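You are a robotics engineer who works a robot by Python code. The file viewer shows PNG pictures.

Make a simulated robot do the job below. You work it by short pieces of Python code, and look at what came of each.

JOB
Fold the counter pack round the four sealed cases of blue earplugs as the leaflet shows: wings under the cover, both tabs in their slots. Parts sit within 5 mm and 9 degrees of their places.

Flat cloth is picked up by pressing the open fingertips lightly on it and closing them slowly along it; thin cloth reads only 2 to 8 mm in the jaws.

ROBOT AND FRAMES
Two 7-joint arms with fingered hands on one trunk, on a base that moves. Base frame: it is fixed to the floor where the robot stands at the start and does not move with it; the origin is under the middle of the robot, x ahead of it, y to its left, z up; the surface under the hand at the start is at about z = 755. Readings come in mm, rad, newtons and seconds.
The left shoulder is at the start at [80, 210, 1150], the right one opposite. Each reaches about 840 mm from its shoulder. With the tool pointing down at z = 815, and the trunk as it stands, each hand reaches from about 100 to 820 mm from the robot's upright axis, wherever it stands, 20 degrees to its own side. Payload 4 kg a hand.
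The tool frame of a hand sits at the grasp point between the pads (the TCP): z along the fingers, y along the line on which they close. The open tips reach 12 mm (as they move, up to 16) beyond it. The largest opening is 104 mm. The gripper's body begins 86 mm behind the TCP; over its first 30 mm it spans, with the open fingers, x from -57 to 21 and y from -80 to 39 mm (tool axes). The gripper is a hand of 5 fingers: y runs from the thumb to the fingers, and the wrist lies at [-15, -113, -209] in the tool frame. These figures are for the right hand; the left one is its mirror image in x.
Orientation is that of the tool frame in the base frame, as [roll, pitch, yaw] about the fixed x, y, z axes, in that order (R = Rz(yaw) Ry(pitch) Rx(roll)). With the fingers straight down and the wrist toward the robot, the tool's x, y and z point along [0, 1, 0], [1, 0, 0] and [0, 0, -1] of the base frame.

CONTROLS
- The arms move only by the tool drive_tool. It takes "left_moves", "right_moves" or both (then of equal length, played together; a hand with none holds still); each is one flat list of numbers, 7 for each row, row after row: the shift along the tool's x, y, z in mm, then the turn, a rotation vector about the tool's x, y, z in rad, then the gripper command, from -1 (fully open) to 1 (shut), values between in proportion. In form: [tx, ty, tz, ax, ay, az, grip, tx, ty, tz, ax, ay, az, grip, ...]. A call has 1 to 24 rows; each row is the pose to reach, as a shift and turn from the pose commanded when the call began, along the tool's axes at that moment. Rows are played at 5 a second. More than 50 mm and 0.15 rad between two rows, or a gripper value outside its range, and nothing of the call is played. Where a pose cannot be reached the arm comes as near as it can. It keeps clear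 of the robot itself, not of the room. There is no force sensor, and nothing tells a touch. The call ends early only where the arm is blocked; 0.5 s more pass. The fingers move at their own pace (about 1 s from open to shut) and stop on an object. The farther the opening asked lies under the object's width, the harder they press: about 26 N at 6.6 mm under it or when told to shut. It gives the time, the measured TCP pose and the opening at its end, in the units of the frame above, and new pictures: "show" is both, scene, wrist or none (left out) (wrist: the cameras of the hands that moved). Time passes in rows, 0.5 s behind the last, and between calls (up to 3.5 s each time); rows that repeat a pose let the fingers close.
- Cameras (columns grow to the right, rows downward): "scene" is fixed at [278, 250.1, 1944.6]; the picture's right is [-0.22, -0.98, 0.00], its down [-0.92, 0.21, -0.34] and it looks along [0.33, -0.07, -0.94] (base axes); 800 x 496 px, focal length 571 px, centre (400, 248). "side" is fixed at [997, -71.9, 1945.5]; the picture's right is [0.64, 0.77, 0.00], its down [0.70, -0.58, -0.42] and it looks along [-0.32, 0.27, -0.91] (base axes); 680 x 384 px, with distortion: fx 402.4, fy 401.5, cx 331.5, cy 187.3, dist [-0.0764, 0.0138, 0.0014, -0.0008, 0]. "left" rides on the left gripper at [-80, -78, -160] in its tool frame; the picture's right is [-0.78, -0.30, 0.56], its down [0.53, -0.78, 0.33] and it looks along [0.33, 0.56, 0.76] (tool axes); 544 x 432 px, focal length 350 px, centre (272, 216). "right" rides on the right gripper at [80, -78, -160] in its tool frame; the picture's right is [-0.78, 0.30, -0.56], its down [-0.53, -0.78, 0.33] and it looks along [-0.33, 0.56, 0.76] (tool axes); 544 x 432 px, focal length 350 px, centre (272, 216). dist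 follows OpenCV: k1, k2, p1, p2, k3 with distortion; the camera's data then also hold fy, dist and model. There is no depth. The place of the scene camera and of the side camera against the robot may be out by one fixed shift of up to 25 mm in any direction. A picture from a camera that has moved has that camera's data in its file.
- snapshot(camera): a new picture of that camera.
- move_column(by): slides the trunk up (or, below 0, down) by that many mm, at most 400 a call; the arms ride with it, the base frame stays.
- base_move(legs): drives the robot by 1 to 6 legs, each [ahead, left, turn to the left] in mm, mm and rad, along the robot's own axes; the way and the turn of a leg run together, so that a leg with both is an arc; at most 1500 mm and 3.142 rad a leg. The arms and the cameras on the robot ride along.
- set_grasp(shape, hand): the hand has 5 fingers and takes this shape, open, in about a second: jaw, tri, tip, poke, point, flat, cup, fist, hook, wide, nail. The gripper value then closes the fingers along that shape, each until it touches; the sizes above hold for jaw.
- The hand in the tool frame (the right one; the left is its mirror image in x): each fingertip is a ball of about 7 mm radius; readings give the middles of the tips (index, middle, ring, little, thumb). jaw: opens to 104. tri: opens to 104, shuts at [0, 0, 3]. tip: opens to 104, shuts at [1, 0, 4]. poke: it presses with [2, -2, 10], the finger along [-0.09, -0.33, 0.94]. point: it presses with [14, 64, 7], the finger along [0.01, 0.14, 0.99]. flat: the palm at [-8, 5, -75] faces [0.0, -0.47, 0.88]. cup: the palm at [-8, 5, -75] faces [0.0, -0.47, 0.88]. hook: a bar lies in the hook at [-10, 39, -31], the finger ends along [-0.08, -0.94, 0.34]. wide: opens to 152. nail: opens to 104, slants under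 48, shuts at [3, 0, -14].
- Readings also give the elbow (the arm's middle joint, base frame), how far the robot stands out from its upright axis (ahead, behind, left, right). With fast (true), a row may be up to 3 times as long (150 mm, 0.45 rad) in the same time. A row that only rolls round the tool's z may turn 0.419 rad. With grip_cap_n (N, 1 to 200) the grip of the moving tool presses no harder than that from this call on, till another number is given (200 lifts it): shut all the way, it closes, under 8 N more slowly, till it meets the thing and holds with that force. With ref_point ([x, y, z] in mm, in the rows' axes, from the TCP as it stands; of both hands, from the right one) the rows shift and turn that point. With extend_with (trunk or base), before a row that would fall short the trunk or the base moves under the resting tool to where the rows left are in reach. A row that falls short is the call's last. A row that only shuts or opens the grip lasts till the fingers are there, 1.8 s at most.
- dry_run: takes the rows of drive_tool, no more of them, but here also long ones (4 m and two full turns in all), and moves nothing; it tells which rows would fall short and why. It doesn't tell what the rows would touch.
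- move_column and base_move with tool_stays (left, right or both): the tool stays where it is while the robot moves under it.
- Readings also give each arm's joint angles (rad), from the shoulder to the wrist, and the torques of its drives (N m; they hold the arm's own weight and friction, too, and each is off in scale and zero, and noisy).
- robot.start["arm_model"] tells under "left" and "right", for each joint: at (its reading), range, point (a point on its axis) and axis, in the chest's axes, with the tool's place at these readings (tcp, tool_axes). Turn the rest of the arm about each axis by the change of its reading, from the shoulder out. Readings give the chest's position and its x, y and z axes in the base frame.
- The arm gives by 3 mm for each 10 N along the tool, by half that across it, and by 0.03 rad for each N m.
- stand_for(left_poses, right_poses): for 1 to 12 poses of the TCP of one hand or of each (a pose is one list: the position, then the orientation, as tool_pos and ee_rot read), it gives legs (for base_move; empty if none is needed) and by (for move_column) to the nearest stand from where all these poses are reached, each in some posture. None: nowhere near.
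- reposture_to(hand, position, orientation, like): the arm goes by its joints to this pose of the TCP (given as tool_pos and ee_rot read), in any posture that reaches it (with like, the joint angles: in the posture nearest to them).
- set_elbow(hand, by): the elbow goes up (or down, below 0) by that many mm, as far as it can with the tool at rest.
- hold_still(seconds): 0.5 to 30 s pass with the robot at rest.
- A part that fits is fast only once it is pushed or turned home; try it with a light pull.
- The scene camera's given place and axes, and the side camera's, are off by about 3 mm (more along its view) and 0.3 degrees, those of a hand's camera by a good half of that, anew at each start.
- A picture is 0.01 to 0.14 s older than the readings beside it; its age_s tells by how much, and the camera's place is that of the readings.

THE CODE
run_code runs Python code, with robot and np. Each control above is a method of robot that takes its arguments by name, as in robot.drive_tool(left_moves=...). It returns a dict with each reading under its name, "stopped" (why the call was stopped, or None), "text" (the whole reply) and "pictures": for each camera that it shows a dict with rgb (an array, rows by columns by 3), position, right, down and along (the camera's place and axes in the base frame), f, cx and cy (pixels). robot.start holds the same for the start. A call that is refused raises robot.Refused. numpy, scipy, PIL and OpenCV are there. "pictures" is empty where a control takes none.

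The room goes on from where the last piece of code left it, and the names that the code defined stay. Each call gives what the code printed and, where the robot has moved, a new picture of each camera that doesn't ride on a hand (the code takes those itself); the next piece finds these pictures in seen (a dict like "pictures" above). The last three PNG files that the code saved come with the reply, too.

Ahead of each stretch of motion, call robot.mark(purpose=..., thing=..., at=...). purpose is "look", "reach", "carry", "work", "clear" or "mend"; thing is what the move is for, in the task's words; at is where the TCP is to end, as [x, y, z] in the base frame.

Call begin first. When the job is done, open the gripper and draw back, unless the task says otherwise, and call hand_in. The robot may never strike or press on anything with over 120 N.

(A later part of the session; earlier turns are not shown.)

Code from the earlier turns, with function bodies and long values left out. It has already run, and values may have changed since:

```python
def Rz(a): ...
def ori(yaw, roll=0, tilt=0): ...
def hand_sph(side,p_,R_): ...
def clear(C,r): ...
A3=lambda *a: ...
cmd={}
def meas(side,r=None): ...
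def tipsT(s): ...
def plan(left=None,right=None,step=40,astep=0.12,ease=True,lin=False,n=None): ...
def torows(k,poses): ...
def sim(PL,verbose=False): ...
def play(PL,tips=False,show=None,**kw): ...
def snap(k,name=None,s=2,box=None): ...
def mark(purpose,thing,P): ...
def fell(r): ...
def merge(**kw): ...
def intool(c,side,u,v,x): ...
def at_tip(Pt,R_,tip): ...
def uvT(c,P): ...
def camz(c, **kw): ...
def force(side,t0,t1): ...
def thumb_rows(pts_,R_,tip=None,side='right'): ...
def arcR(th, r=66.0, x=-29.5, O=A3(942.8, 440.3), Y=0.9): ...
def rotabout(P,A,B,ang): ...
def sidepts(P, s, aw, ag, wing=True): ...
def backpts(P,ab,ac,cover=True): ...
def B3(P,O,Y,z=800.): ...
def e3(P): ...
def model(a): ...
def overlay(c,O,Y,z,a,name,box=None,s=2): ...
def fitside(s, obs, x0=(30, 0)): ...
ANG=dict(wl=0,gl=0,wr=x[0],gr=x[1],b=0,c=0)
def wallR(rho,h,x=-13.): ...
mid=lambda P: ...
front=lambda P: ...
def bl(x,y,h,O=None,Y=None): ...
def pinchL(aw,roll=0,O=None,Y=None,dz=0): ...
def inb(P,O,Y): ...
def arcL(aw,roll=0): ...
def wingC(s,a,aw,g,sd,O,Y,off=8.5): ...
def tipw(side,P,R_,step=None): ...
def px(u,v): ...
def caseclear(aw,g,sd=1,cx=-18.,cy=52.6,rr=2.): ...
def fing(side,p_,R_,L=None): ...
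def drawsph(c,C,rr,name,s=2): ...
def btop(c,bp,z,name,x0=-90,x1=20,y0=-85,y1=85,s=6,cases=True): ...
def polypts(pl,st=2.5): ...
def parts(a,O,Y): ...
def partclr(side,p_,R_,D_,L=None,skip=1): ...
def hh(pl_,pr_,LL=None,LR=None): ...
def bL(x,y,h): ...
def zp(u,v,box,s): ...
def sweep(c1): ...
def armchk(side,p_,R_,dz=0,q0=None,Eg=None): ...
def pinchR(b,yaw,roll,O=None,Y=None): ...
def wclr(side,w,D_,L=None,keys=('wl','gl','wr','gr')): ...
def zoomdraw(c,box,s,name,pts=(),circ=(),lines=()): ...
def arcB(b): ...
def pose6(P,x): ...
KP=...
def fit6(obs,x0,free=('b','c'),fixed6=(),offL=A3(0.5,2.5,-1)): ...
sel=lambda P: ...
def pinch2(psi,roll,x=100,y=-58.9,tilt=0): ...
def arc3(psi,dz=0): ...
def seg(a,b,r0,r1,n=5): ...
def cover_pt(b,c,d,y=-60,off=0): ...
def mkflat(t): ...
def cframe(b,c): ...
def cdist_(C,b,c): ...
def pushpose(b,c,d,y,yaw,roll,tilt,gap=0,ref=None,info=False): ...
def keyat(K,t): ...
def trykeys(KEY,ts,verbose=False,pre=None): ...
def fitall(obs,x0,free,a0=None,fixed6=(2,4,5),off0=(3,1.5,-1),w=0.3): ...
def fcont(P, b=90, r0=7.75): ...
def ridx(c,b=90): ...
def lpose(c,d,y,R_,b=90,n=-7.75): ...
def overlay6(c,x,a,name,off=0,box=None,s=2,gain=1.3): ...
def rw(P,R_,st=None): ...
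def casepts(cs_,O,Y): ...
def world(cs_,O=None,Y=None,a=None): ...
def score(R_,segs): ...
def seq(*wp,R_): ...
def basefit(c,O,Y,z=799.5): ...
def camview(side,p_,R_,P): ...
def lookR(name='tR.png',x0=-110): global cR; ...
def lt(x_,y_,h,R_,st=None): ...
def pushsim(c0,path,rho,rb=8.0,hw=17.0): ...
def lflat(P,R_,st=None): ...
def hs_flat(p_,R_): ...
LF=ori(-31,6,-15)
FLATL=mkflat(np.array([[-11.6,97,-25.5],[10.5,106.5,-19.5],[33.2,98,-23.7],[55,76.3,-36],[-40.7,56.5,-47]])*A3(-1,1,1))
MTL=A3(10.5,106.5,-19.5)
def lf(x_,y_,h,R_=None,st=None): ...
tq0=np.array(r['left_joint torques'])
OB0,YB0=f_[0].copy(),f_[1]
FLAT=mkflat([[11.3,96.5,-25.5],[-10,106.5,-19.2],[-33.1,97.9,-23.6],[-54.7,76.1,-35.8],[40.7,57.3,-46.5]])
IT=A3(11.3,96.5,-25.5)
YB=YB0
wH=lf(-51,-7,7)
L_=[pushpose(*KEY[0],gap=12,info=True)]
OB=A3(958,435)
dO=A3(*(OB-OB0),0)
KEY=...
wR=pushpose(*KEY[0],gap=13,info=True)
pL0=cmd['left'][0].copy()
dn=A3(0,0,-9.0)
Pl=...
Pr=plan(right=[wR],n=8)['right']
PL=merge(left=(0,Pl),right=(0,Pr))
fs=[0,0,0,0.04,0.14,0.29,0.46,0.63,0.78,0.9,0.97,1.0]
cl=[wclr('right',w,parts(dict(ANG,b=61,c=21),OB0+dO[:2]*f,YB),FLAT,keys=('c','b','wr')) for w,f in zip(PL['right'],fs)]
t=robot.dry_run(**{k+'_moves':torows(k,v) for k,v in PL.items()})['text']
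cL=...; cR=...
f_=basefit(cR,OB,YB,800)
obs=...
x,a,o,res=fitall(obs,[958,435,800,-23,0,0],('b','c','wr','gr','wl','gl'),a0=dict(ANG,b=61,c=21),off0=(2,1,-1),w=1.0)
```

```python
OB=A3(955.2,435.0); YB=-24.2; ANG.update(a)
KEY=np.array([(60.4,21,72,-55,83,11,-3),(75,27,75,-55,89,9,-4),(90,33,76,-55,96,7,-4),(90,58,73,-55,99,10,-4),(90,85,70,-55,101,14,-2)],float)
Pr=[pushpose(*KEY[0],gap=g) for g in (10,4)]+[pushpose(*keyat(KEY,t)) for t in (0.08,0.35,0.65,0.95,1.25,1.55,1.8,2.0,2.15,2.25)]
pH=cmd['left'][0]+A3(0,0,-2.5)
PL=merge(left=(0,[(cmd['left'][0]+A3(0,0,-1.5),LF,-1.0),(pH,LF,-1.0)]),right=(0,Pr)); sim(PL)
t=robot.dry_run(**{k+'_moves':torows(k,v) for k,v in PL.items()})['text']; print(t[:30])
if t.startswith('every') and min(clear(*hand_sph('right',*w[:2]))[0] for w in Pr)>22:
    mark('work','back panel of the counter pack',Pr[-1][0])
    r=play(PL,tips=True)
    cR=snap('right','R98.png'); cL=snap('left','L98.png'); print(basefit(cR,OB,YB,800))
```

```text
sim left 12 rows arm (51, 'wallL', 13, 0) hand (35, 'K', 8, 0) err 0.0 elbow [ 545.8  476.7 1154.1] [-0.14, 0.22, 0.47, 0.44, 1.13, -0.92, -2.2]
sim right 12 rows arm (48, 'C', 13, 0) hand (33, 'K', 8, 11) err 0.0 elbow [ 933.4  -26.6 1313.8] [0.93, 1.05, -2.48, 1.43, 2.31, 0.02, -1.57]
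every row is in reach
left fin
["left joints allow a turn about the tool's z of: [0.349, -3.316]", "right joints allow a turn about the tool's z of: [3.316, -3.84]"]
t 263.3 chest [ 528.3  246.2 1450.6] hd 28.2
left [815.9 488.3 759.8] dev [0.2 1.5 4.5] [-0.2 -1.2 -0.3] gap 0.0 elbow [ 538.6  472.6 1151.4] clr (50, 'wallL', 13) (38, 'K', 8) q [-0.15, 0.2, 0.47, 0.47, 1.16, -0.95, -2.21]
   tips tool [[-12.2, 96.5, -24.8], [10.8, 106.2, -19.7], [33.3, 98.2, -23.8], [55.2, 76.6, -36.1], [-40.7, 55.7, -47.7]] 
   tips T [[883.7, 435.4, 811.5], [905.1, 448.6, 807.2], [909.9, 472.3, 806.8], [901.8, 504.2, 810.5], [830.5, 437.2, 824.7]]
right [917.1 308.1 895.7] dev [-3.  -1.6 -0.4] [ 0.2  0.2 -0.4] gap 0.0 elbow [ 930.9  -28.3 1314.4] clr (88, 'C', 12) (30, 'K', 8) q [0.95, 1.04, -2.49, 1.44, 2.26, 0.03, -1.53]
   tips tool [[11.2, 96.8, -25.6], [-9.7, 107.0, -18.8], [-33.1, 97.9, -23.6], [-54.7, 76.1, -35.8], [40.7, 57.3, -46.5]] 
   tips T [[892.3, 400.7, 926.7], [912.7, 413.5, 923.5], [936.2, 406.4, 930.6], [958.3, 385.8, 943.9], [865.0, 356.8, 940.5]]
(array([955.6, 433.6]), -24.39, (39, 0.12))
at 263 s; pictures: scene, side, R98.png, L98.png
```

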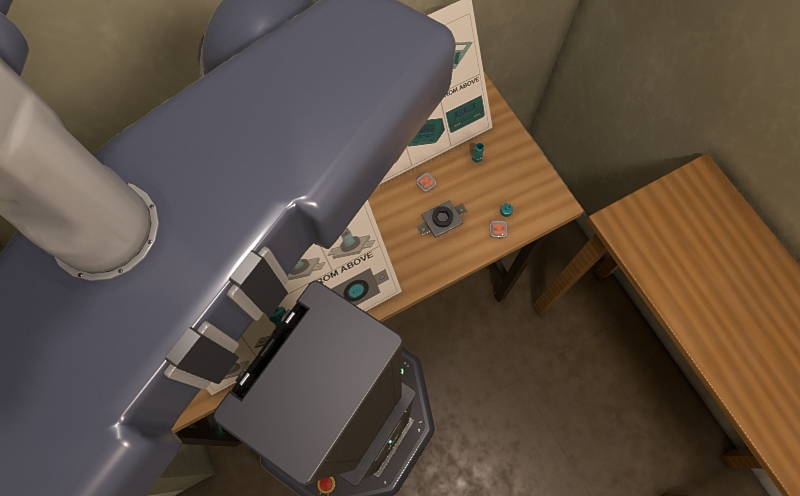

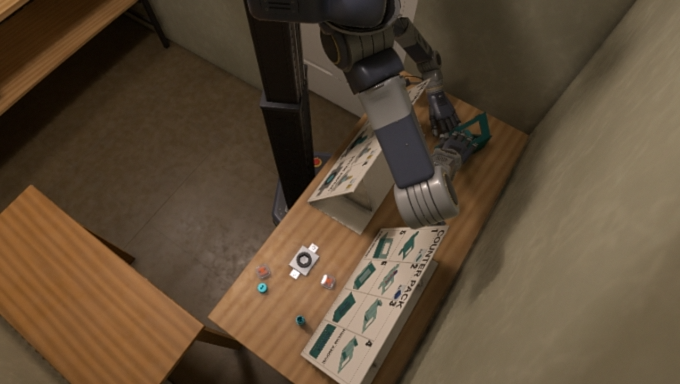

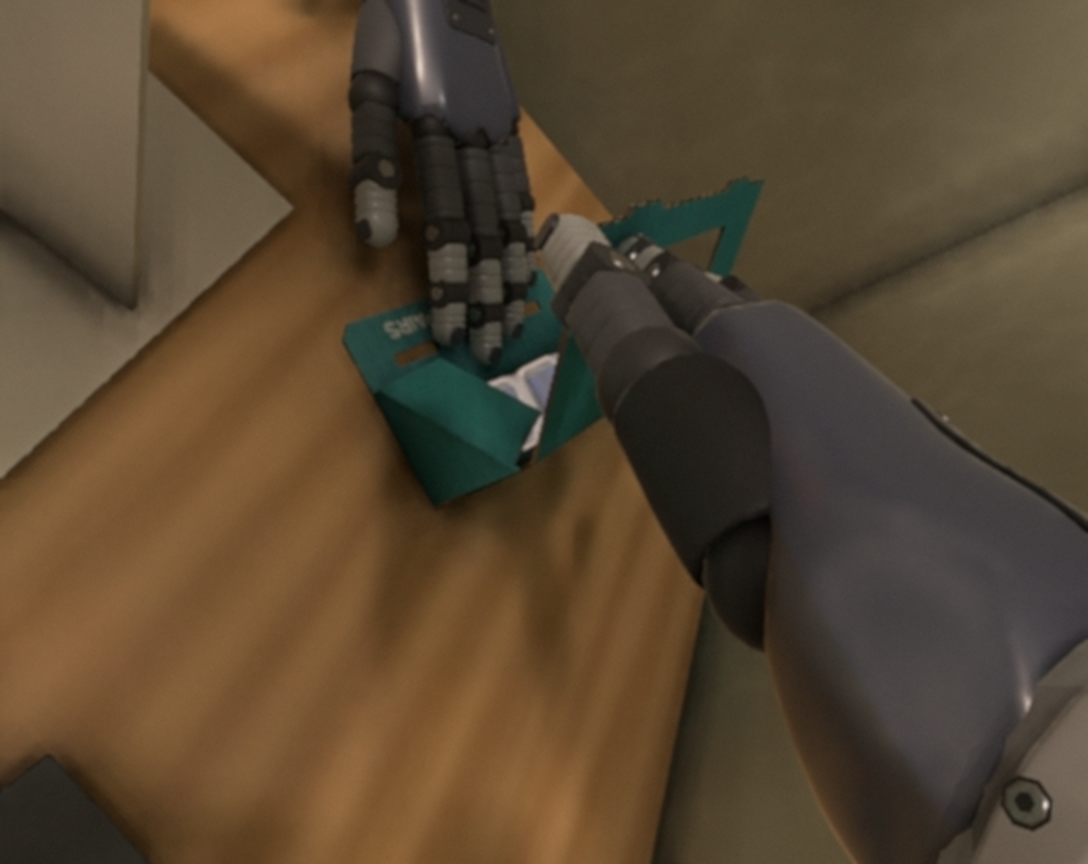

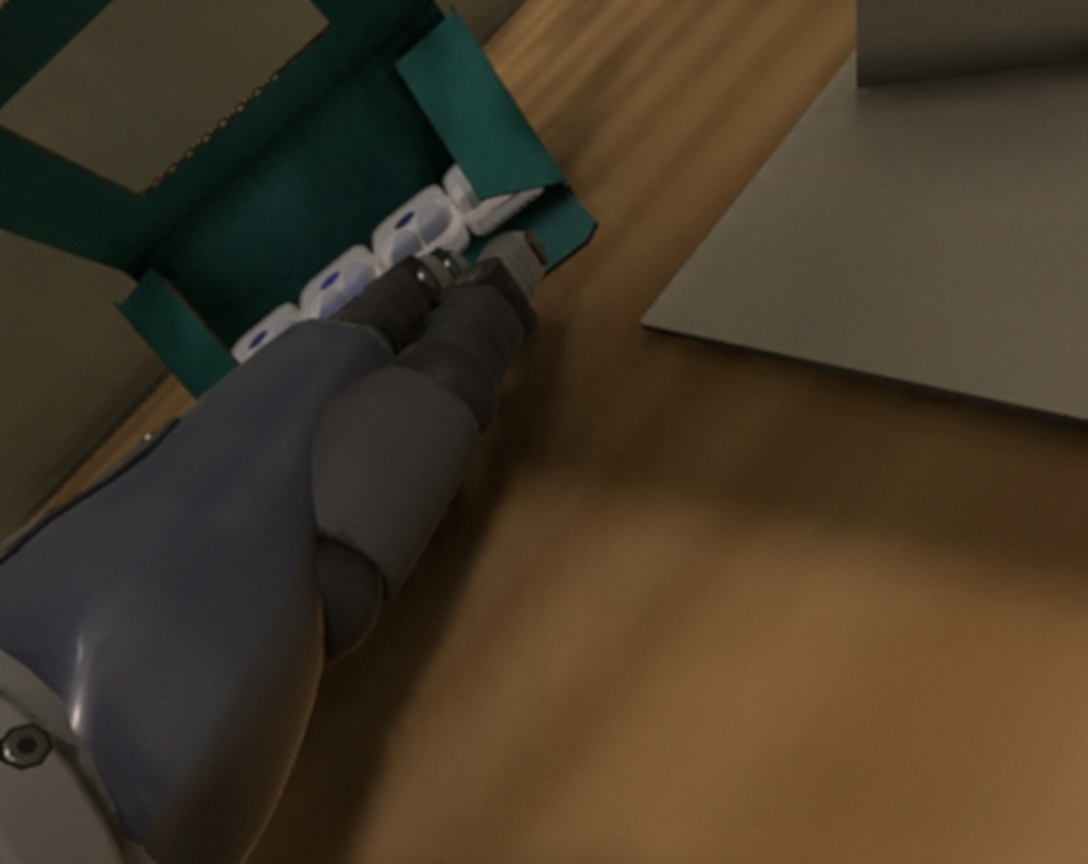

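```python
obs=[('R',cR,'hR',px(437,505)),('R',cR,'tR',px(534,462)),('R',cR,'cL',px(763,181)),('R',cR,'wfL',px(725,227)),('R',cR,'rtop',px(522,468)),('R',cR,'rtip',px(541,412)),('R',cR,'rnear',px(440,359)),('R',cR,'sRfr',px(392,356)),
('L',cL,'wnL',px(143,194)),('L',cL,'tL',px(136,276)),('L',cL,'wnR',px(330,21)),('L',cL,'rtip',px(395,66)),('L',cL,'rnear',px(480,202)),('L',cL,'ltop',px(115,304)),('L',cL,'ltip',px(152,269)),('L',cL,'rtop',px(452,8))]
x,a,o,res=fitall(obs,[955.5,434,800,-24.3,0,0],('b','c','wr','gr','wl','gl'),a0=dict(ANG,b=88,c=42),off0=(2,0,-1),w=1.0); print(x,a,o,res)
overlay6(cR,x,a,'ovR.png',box=(160,80,400,270),s=4.5); overlay6(cL,x,a,'ovL.png',o,box=(0,0,320,220),s=3.3,gain=1.8)
OB=x[:2].copy(); YB=x[3]
C_,rr=fing('right',*meas('right'),FLAT); ds,L=cdist_(C_,a['b'],a['c']); print(L[0],(ds-rr).min())
for k in ('ltip','lnear','rtip','rnear'): print(k,KP[k](a))
```

```text
[956.3 433.2 800.  -24.9   0.    0. ] {'wl': 75.4, 'gl': 75.8, 'wr': 87.2, 'gr': 71.2, 'b': 90.6, 'c': 40.8} [ 2.5  1.  -0.4] [1.4 0.5 0.2 1.2 1.  1.4 1.2 0.9 1.4 5.9 1.1 1.6 0.9 1.  0.2 0.1]
[ 76.1 -56.6  -9. ] 1.2252959541092636
ltip [-14.4  62.1  60.1]
lnear [-52.8  52.1  22.7]
rtip [-16.  -50.8  57.7]
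rnear [-54.3 -48.6  19.2]
at 263 s; pictures: ovR.png, ovL.png
```

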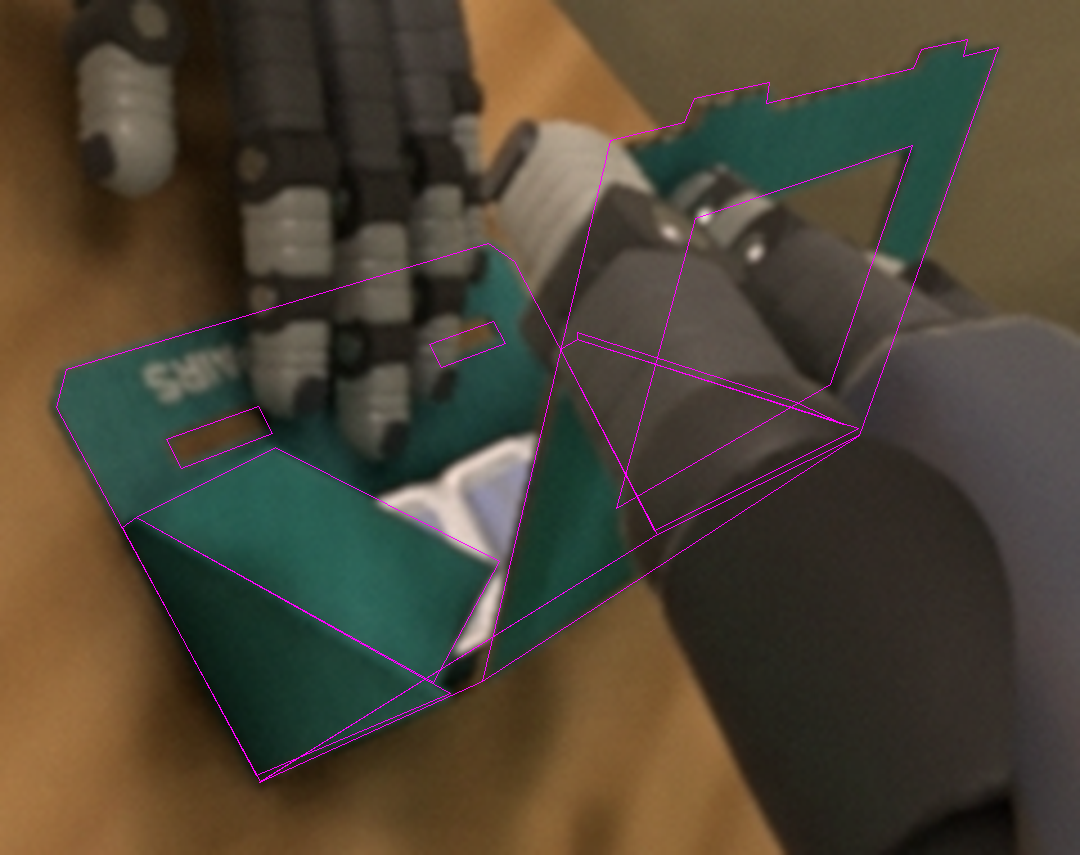

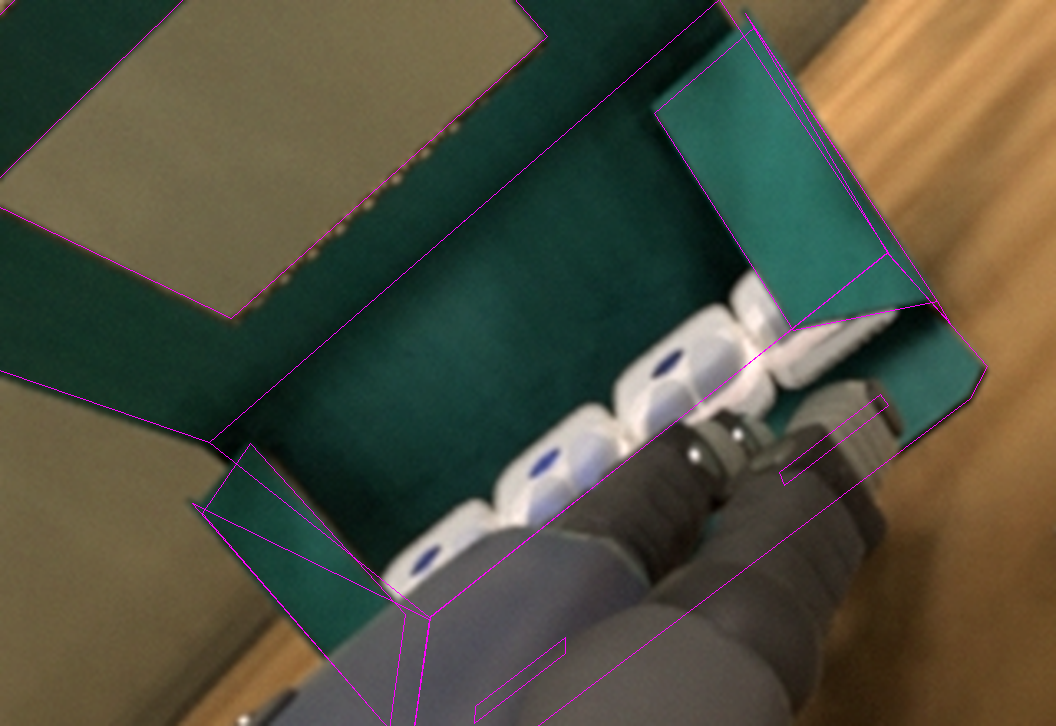

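```python
ANG.update(b=90,c=41); OB=A3(955.7,433.8); YB=-24.6
KEY=np.array([(90,41,75.5,-56.3,97,8,-4),(90,62,73,-56.3,99,10.5,-3.5),(90,88,70.5,-56.3,101,14.5,-2)],float)
w0=pushpose(*KEY[0]); bR=cmd['right'][0]-w0[0]; print(bR)
ts=(0.1,0.32,0.62,0.95,1.25,1.52,1.75,1.92,2.0)
Pr=[(lambda w,t:(w[0]+bR*(1-t/2),w[1],-1.0))(pushpose(*keyat(KEY,t)),t) for t in ts]
PL={'right':Pr}; sim(PL)
C,rr=fing('right',*Pr[-1][:2],FLAT); ds,L=cdist_(C,90,88); print(L[[0,14,28]],hh(cmd['left'],Pr[-1],FLATL,FLAT),clear(C,rr),partclr('right',*Pr[-1][:2],parts(dict(ANG,c=88),OB,YB),FLAT,1))
t=robot.dry_run(right_moves=torows('right',Pr))['text']; print(t[:30])
if t.startswith('every') and min(clear(*hand_sph('right',*w[:2]))[0] for w in Pr)>22:
    mark('work','cover of the counter pack',Pr[-1][0])
    r=play(PL,tips=True)
    cR=snap('right','R99.png'); cL=snap('left','L99.png')
```

```text
[1.5 1.1 0.9]
sim right 9 rows arm (69, 'K', 13, 7) hand (30, 'K', 8, 2) err 0.0 elbow [ 917.9   -3.2 1274.3] [0.87, 0.89, -2.51, 1.29, 2.17, 0.13, -1.6]
[[ 70.5 -56.3  -7.7]
 [ 58.3 -35.2  -7.8]
 [ 36.1 -30.1 -18.3]] (53, 2, 14) (42, 'Ks1', 55) {'c': (4, 1)}
every row is in reach
right fi
["right joints allow a turn about the tool's z of: [0.698, -3.84]"]
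t 265.6 chest [ 528.4  246.2 1450.6] hd 28.2
right [902.6 320.8 849.4] dev [-1.1 -0.4  0.9] [-0.   0.2 -0.1] gap 95.9 elbow [ 914.6   -6.6 1274. ] clr (67, 'K', 13) (37, 'K', 8) q [0.89, 0.89, -2.51, 1.3, 2.2, 0.12, -1.64]
   tips tool [[12.1, 95.9, -24.9], [-9.7, 107.0, -18.8], [-33.1, 97.9, -23.6], [-54.7, 76.1, -35.8], [40.7, 57.3, -46.5]] 
   tips T [[867.2, 410.8, 873.9], [887.3, 426.0, 873.8], [910.2, 420.7, 883.9], [932.0, 402.1, 900.3], [842.1, 366.2, 886.4]]
at 266 s; pictures: scene, side, R99.png, L99.png
```

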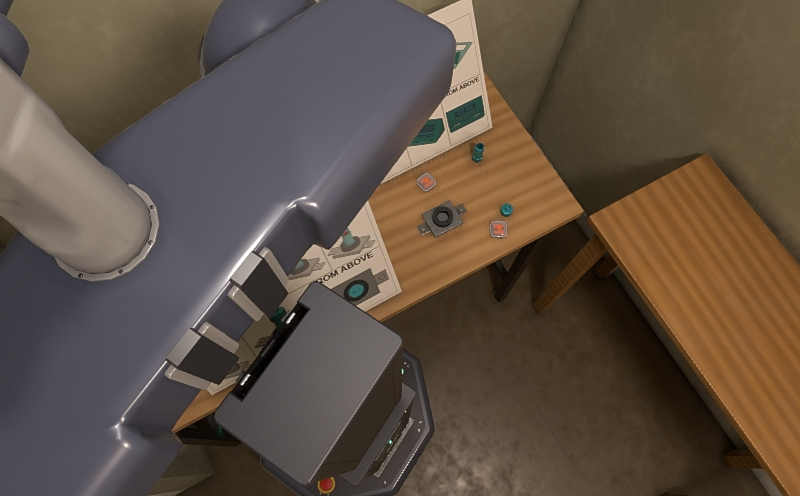

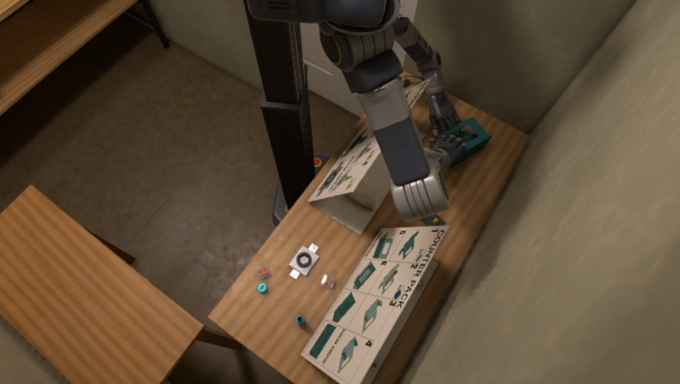

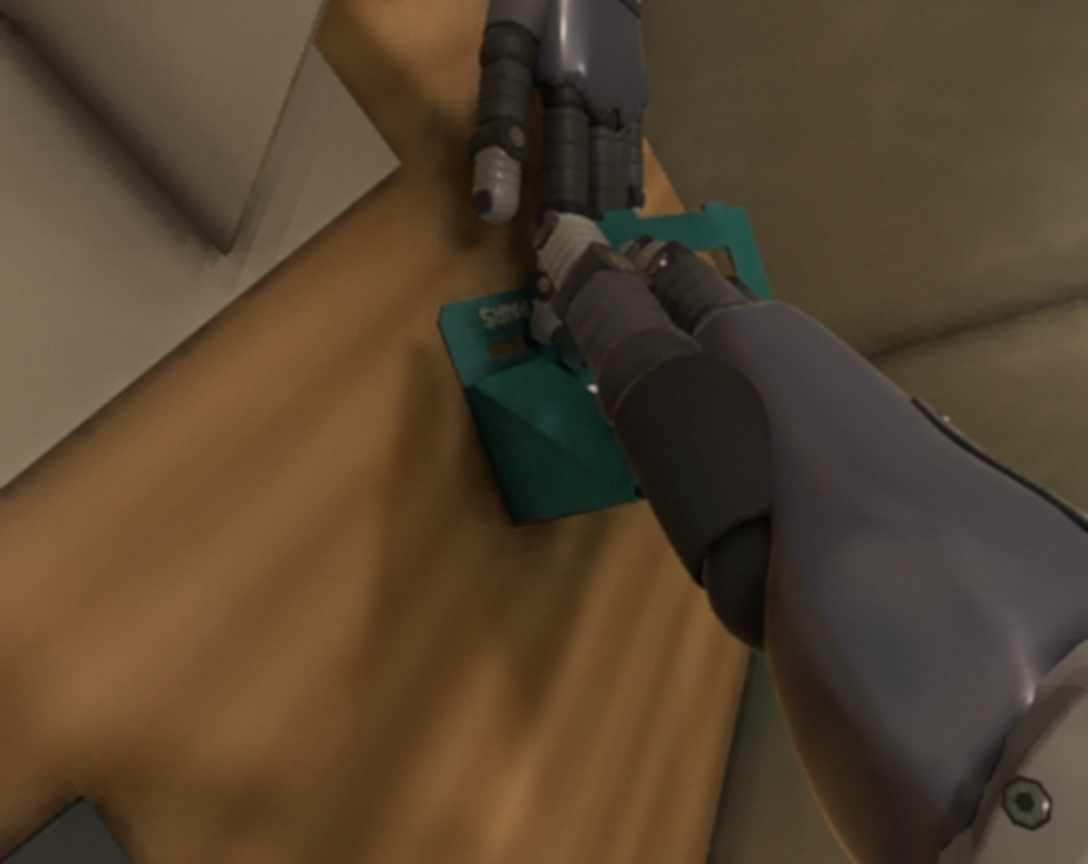

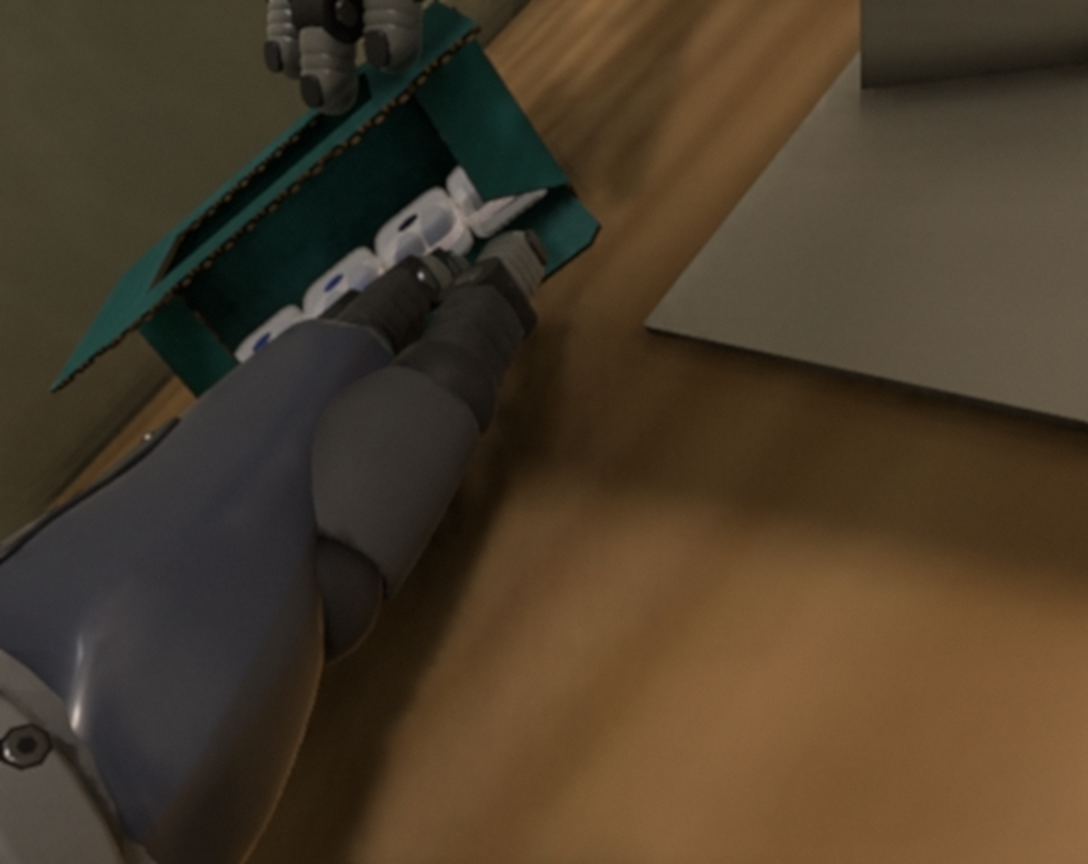

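```python
obs=[('R',cR,'hR',px(513,526)),('R',cR,'cL',px(747,208)),('R',cR,'wfL',px(729,247)),('R',cR,'rnear',px(540,357)),('R',cR,'sRfr',px(486,346)),
('L',cL,'cL',px(52,391)),('L',cL,'cR',px(481,30)),('L',cL,'wfL',px(151,289)),('L',cL,'wnL',px(180,237)),('L',cL,'rnear',px(484,204))]
x,a,o,res=fitall(obs,[955.5,434,800,-24.3,0,0],('b','c'),a0=dict(ANG,b=90,c=88),off0=(2,0,-1),w=1.0); print(x,a,o,res,basefit(cR,OB,YB,800))
overlay6(cL,x,a,'ovL.png',o,box=(0,0,320,220),s=3.3,gain=1.8)
OB=A3(955.5,434.2); YB=-24.5
def ledge(c,b=90,d=72.5,y=3,up=7.7,R_=None,st=None,dx=0):
    o_,E=cframe(b,c); return lflat(o_+E@A3(d,y,0)+A3(0,0,up)+Rz(YB)@A3(dx,0,0),LF if R_ is None else R_,st)
t0=inb(cmd['left'][0]+LF@MTL,OB,YB); print(t0,(cmd['left'][0]+LF@MTL)[2])
wl=[lf(t0[0]-0.5,t0[1],11,st=5),lf(-75,-7,19,st=20),lf(-108,-4,42,st=28),lf(-112,-2,72,st=28),lf(-96,1,86,st=20),ledge(88,up=17,d=75,st=16),ledge(88,up=11,d=74,st=6)]
PL=plan(left=wl); D_=parts(dict(ANG,c=88),OB,YB); D_.pop('base')
for w in PL['left']: print(inb(w[0]+LF@MTL,OB,YB),round((w[0]+LF@MTL)[2]),partclr('left',w[0],w[1],D_,FLATL,0),hh(w,cmd['right'],FLATL,FLAT)[0],clear(*hs_flat(*w[:2]))[:2])
sim(PL); print(robot.dry_run(left_moves=torows('left',PL['left']))['text'][:30])
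```

```text
[956.6 432.2 800.  -25.1   0.    0. ] {'wl': 77.2, 'gl': 74.9, 'wr': 86.0, 'gr': 71.7, 'b': 90.6, 'c': 87.7} [ 1.9 -0.3 -2.5] [1.1 1.5 0.  1.2 0.8 0.9 1.7 5.2 0.8 1.4] (array([956.8, 433.4]), -24.48, (36, 0.14))
[-50.1  -8.8] 800.5
[-49.1  -8.9] 803 {'cases': (12, 14)} 50 (34, 'K')
[-49.6  -8.8] 807 {'cases': (9, 14)} 46 (35, 'K')
[-54.6  -8.5] 813 {'cases': (11, 14)} 42 (38, 'K')
[-78.8  -6.7] 821 {} 45 (35, 'wallL')
[-106.4   -4.2] 838 {} 53 (21, 'wallL')
[-112.1   -2.2] 870 {} 50 (17, 'wallL')
[-98.3   0.7] 885 {'c': (14, 14)} 42 (20, 'wallL')
[-79.9   2.5] 886 {'c': (12, 28)} 30 (26, 'wallL')
[-74.4   3.1] 881 {'c': (7, 28)} 24 (28, 'wallL')
[-74.   3.] 877 {'c': (3, 28)} 22 (28, 'wallL')
sim left 10 rows arm (19, 'wallL', 13, 5) hand (17, 'wallL', 0, 5) err 0.0 elbow [ 478.9  454.4 1151.1] [-0.2, -0.01, 0.4, 1.0, 1.09, -1.07, -1.82]
every row is in reach
left fin
at 266 s; pictures: scene, side, ovL.png
```

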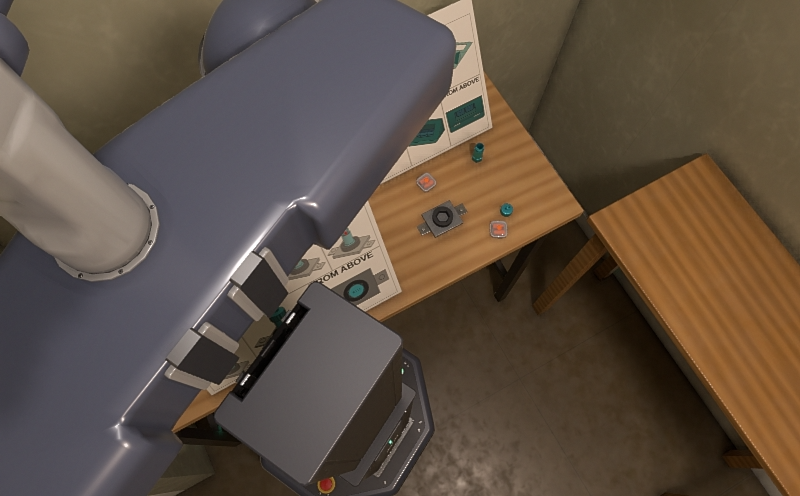

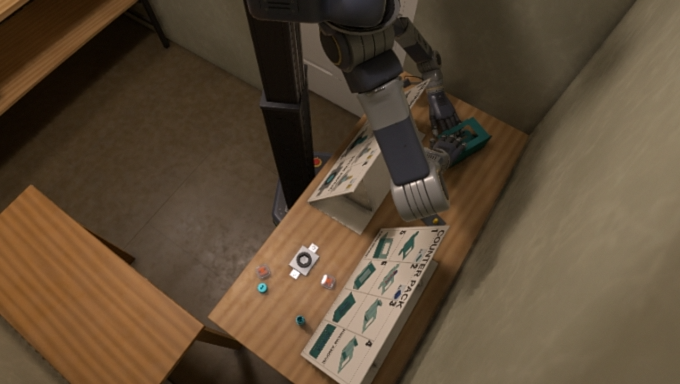

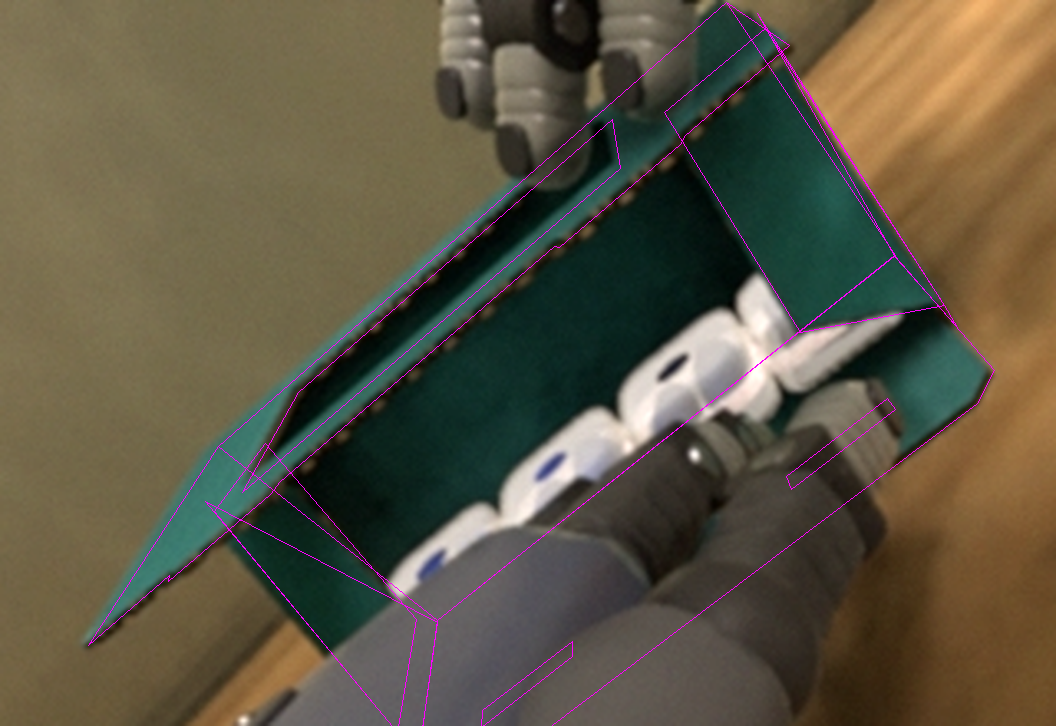

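```python
wl=[lf(t0[0]-0.5,t0[1],11,st=4),lf(-75,-11,19,st=18),lf(-107,-14,42,st=26),lf(-112,-13,72,st=26),lf(-96,-7,87,st=18),ledge(88,up=18,d=75,y=-1,st=16),ledge(88,up=12,d=74,y=0,st=6)]
PL=plan(left=wl)
z=[(min([v[0] for k,v in partclr('left',w[0],w[1],D_,FLATL,0).items() if k!='cases']+[15]),hh(w,cmd['right'],FLATL,FLAT)[0],clear(*hs_flat(*w[:2]))[0]) for w in PL['left']]; print(z)
t=robot.dry_run(left_moves=torows('left',PL['left']))['text']; print(t[:30])
if t.startswith('every') and min(v[0] for v in z[:-2])>=7 and min(v[1] for v in z)>15 and min(v[2] for v in z)>22:
    mark('reach','cover of the counter pack',PL['left'][-1][0])
    r=play(PL,tips=True)
    cR=snap('right','R100.png'); cL=snap('left','L100.png'); print(basefit(cR,OB,YB,800))
```

```text
[(15, 51, 34), (15, 48, 34), (15, 44, 35), (15, 42, 42), (15, 45, 36), (15, 46, 30), (15, 44, 27), (15, 36, 28), (12, 28, 31), (8, 23, 31), (4, 21, 31)]
every row is in reach
left fin
["left joints allow a turn about the tool's z of: [1.92, -0.698]"]
t 268.2 chest [ 528.3  247.3 1450.2] hd 28.2
left [795.9 506.2 834.5] dev [-1.7  1.5  1.7] [ 0.   0.2 -0. ] gap 0.0 elbow [ 472.7  456.7 1149. ] clr (32, 'wallL', 13) (30, 'wallL', 0) q [-0.21, -0.04, 0.4, 1.03, 1.09, -1.06, -1.8]
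   tips tool [[-12.2, 96.5, -24.8], [11.1, 105.8, -19.0], [33.4, 98.2, -24.4], [55.2, 76.6, -36.1], [-40.7, 55.7, -47.7]] 
   tips T [[865.3, 453.4, 884.3], [886.4, 467.1, 878.8], [891.2, 490.7, 879.7], [883.0, 522.4, 883.2], [812.5, 454.9, 898.8]]
(array([956.9, 433.5]), -24.32, (42, 0.16))
at 268 s; pictures: scene, side, R100.png, L100.png
```

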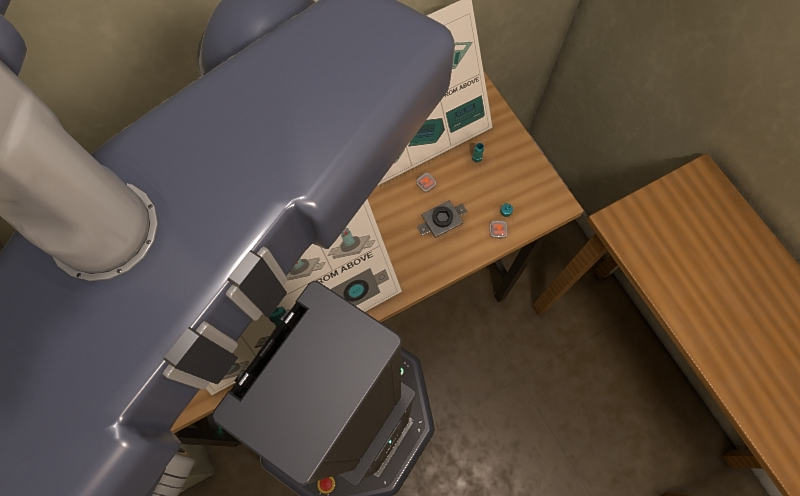

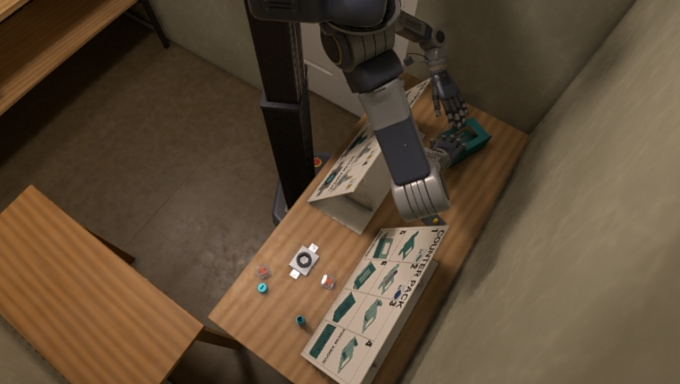

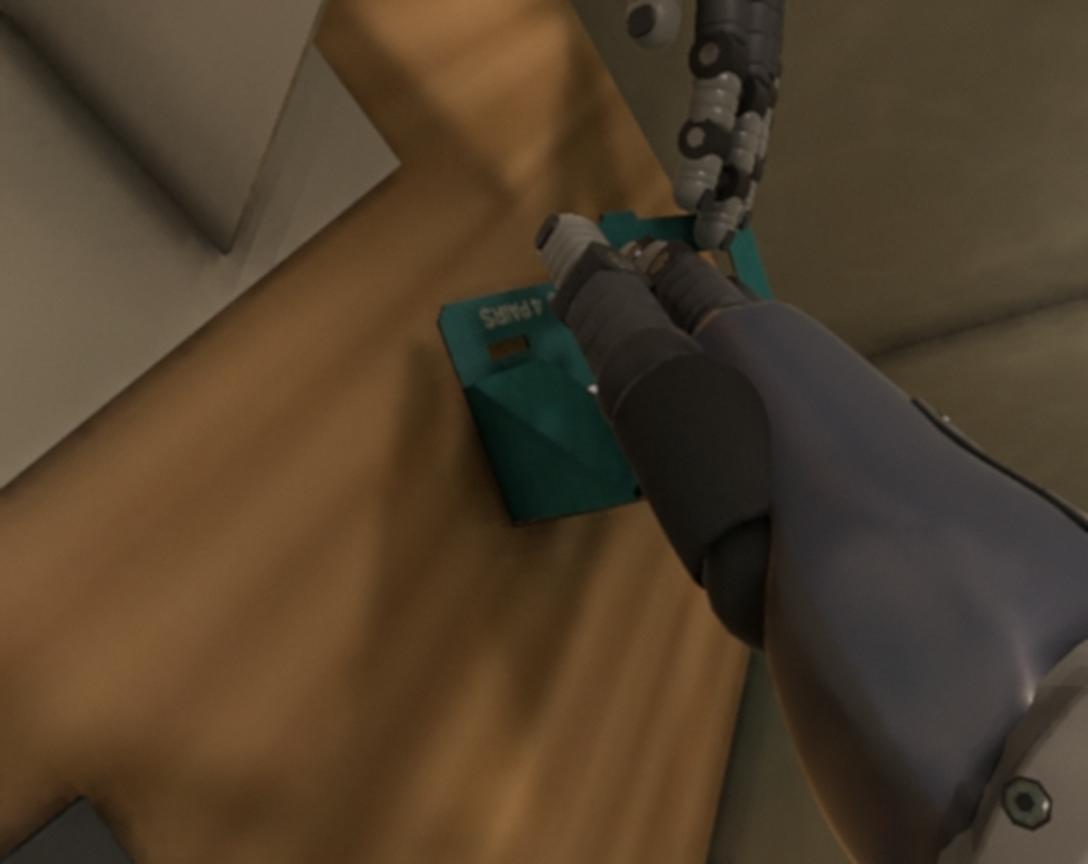

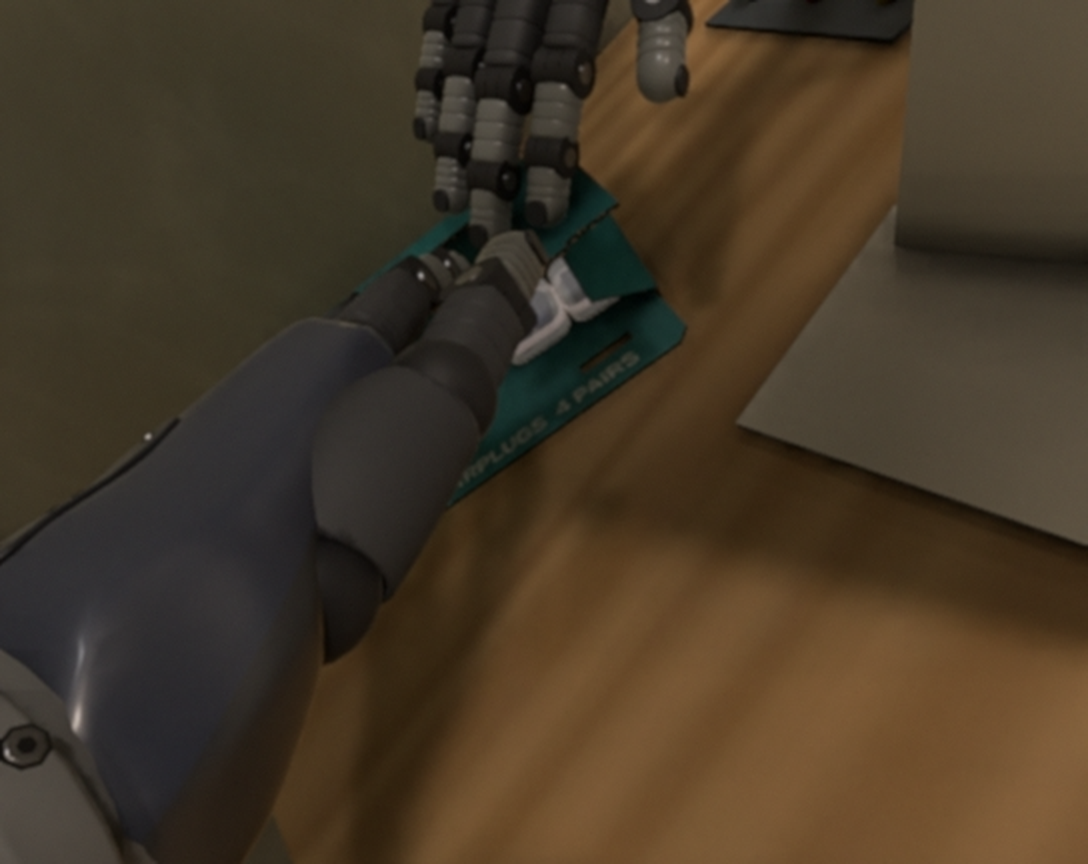

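```python
OB=A3(956.3,433.8); YB=-24.4; bLf=A3(-1.0,0.8,1.5)
def le(c,**k): w=ledge(c,y=0,**k); return (w[0]-bLf,w[1],-1.0)
def rb(x_,y_,h,R_,st=None): return rw(bl(x_,y_,h),R_,st)
RS=ori(105,14,-3)
i0=cmd['right'][0]+cmd['right'][1]@IT; print(inb(i0,OB,YB),i0[2])
csL=[88,90,93,96,99,102,104,106,108,110,112,113,114,114]
Pl=[le(88,up=9.5)]+[le(c_) for c_ in csL[1:]]
Pr=plan(right=[rb(-68,-56,80,cmd['right'][1],6),rb(-35,-53,84,ori(102,14,-2),20),rb(8,-42,82,RS,20),rb(17,-30,66,RS,14),rb(14,-24,52,RS,10),rb(10.5,-23,51,RS,4)],n=12)['right']
PL=merge(left=(0,Pl),right=(2,Pr))
for i,(l,r_) in enumerate(zip(PL['left'],PL['right'])):
    D_=parts(dict(ANG,c=csL[i]),OB,YB); D_.pop('base')
    print(i,csL[i],inb(r_[0]+r_[1]@IT,OB,YB),round((r_[0]+r_[1]@IT)[2]),partclr('right',r_[0],r_[1],D_,FLAT,0),hh(l,r_,FLATL,FLAT)[0],clear(*hand_sph('right',*r_[:2]))[:2],clear(*fing('right',*r_[:2],FLAT))[:2])
sim(PL); print(robot.dry_run(**{k+'_moves':torows(k,v) for k,v in PL.items()})['text'][:130])
```

```text
[-70.9 -56.3] 873.7056934269204
0 88 [-70.9 -56.3] 874 {'c': (1, 0)} 17 (38, 'K') (42, 'Ks1')
1 90 [-70.9 -56.3] 874 {'c': (3, 0)} 16 (38, 'K') (42, 'Ks1')
2 93 [-70.6 -56.6] 877 {'c': (11, 0)} 17 (36, 'K') (43, 'Ks1')
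3 96 [-67.6 -55.9] 880 {} 21 (38, 'K') (45, 'Ks1')
4 99 [-54.8 -54.9] 882 {} 33 (48, 'K') (57, 'Ks1')
5 102 [-35.6 -53.1] 884 {} 49 (65, 'K') (75, 'Ks1')
6 104 [-17.6 -49.8] 885 {'b': (15, 14), 'c': (15, 14)} 62 (68, 'C') (93, 'Ks1')
7 106 [  0.1 -45.6] 885 {'b': (14, 0), 'c': (14, 0)} 75 (57, 'C') (102, 'wallB')
8 108 [ 10.6 -39.7] 880 {'b': (12, 0), 'c': (12, 0)} 79 (55, 'C') (89, 'wallB')
9 110 [ 16.3 -32.1] 870 {'b': (11, 0), 'c': (11, 0)} 79 (59, 'C') (81, 'wallB')
10 112 [ 16.7 -27.7] 860 {'wr': (14, 54), 'b': (10, 0), 'c': (10, 0)} 75 (62, 'wallB') (79, 'wallB')
11 113 [ 14.9 -24.6] 853 {'wr': (9, 54), 'gr': (12, 54), 'b': (6, 54), 'c': (6, 54)} 71 (62, 'wallB') (79, 'wallB')
12 114 [ 12.6 -23.4] 852 {'wr': (6, 54), 'gr': (10, 54), 'b': (4, 54), 'c': (4, 54)} 68 (64, 'wallB') (81, 'wallB')
13 114 [ 10.5 -23. ] 851 {'wr': (4, 54), 'gr': (8, 54), 'b': (2, 54), 'c': (2, 54)} 66 (65, 'wallB') (83, 'wallB')
sim left 14 rows arm (35, 'wallL', 13, 0) hand (33, 'wallL', 0, 0) err 0.0 elbow [ 504.3  463.  1149.8] [-0.19, 0.08, 0.42, 0.77, 1.12, -1.0, -1.97]
sim right 14 rows arm (36, 'C', 11, 10) hand (36, 'K', 8, 2) err 0.0 elbow [ 877.     5.5 1228.8] [0.88, 0.71, -2.02, 0.86, 2.21, -0.42, -2.05]
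every row is in reach
left fingertips at the last pose, as now bent (base frame): [[722.0, 667.0, 846.0], [740.0, 685.0, 840.0], [
at 268 s; pictures: scene, side
```

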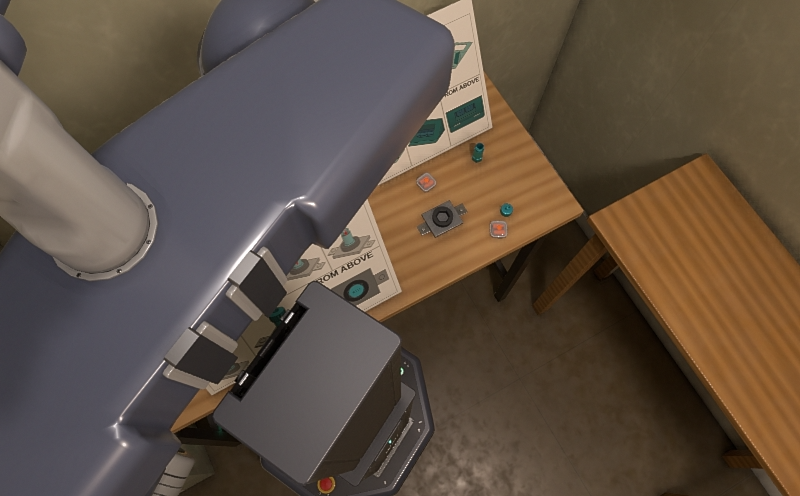

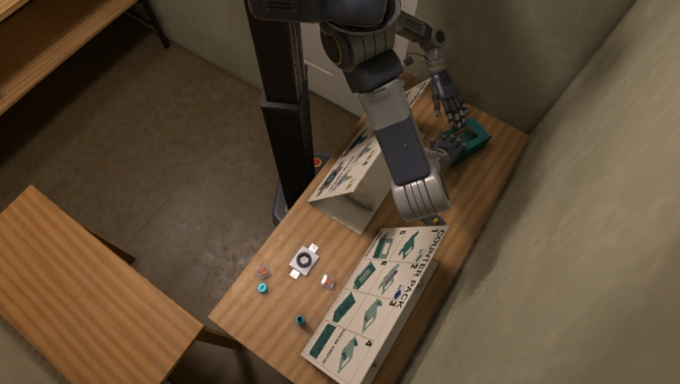

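```python
RS=ori(108,14,-3)
csL=[88,90,93,95.5,97.5,99,100.5,102,103,104,104.5,105,105,105]
Pl=[le(88,up=9.5)]+[le(c_) for c_ in csL[1:]]
Pr=plan(right=[rb(-68,-56,80,cmd['right'][1],6),rb(-35,-53,84,ori(103,14,-2),20),rb(9,-42,83,RS,20),rb(19,-30,67,RS,14),rb(15,-22,53,RS,10),rb(11,-20,52,RS,4)],n=12)['right']
PL=merge(left=(0,Pl),right=(2,Pr)); sim(PL)
print([partclr('right',w[0],w[1],D_,FLAT,0) for w in Pr[-3:]])
t=robot.dry_run(**{k+'_moves':torows(k,v) for k,v in PL.items()})['text']; print(t[:30])
if t.startswith('every') and min(clear(*hand_sph('right',*w[:2]))[0] for w in Pr)>25:
    mark('work','cover of the counter pack',Pl[-1][0])
    r=play(PL,tips=True)
    cR=snap('right','R101.png'); cL=snap('left','L101.png'); print(basefit(cR,OB,YB,800))
    print(inb(tipsT('left')[1],OB,YB),inb(tipsT('right')[0],OB,YB))
```

```text
sim left 14 rows arm (35, 'wallL', 13, 0) hand (33, 'wallL', 0, 0) err 0.0 elbow [ 494.3  460.  1149.8] [-0.2, 0.04, 0.41, 0.85, 1.11, -1.02, -1.92]
sim right 14 rows arm (33, 'C', 11, 10) hand (36, 'K', 8, 2) err 0.0 elbow [ 883.4   15.1 1230.2] [0.83, 0.72, -1.98, 0.81, 2.24, -0.48, -2.1]
[{'wr': (12, 54), 'b': (9, 0), 'c': (10, 54)}, {'wr': (10, 54), 'gr': (13, 54), 'b': (6, 0), 'c': (7, 54)}, {'wr': (9, 54), 'gr': (12, 54), 'b': (4, 0), 'c': (5, 54)}]
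every row is in reach
left fin
["left joints allow a turn about the tool's z of: [1.745, -0.698]", "right joints allow a turn about the tool's z of: [2.443, -2.094]"]
t 271.4 chest [ 528.8  247.4 1449.7] hd 28.2
left [802.8 501.4 807.6] dev [-0.2 -0.4  1.9] [-0.  -0.1 -0. ] gap 0.0 elbow [ 489.4  457.7 1152. ] clr (35, 'wallL', 13) (34, 'wallL', 0) q [-0.2, 0.03, 0.41, 0.87, 1.11, -1.02, -1.92]
   tips tool [[-12.2, 96.5, -24.8], [11.1, 106.7, -20.5], [31.4, 96.7, -24.2], [55.2, 76.6, -36.1], [-40.7, 55.7, -47.7]] 
   tips T [[871.9, 448.6, 857.8], [893.6, 462.1, 853.9], [895.6, 484.9, 852.8], [889.7, 517.6, 856.6], [819.1, 450.2, 872.0]]
right [1002.8  325.4  823.2] dev [-1.  -0.4 -1.8] [0.2 0.1 0.2] gap 0.2 elbow [ 877.8   13.5 1225.2] clr (40, 'C', 11) (53, 'wallB', 0) q [0.84, 0.7, -1.96, 0.82, 2.18, -0.49, -2.08]
   tips tool [[10.9, 94.2, -22.2], [-9.7, 107.0, -18.8], [-33.1, 97.9, -23.6], [-54.7, 76.1, -35.8], [40.7, 57.3, -46.5]] 
   tips T [[958.6, 408.8, 847.3], [974.4, 427.4, 849.7], [997.9, 424.9, 859.5], [1022.1, 408.9, 875.3], [937.3, 362.1, 861.6]]
(array([953.9, 434.1]), -24.72, (31, 0.12))
[-68.8  -0.1] [ 12.4 -21.8]
at 271 s; pictures: scene, side, R101.png, L101.png
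```

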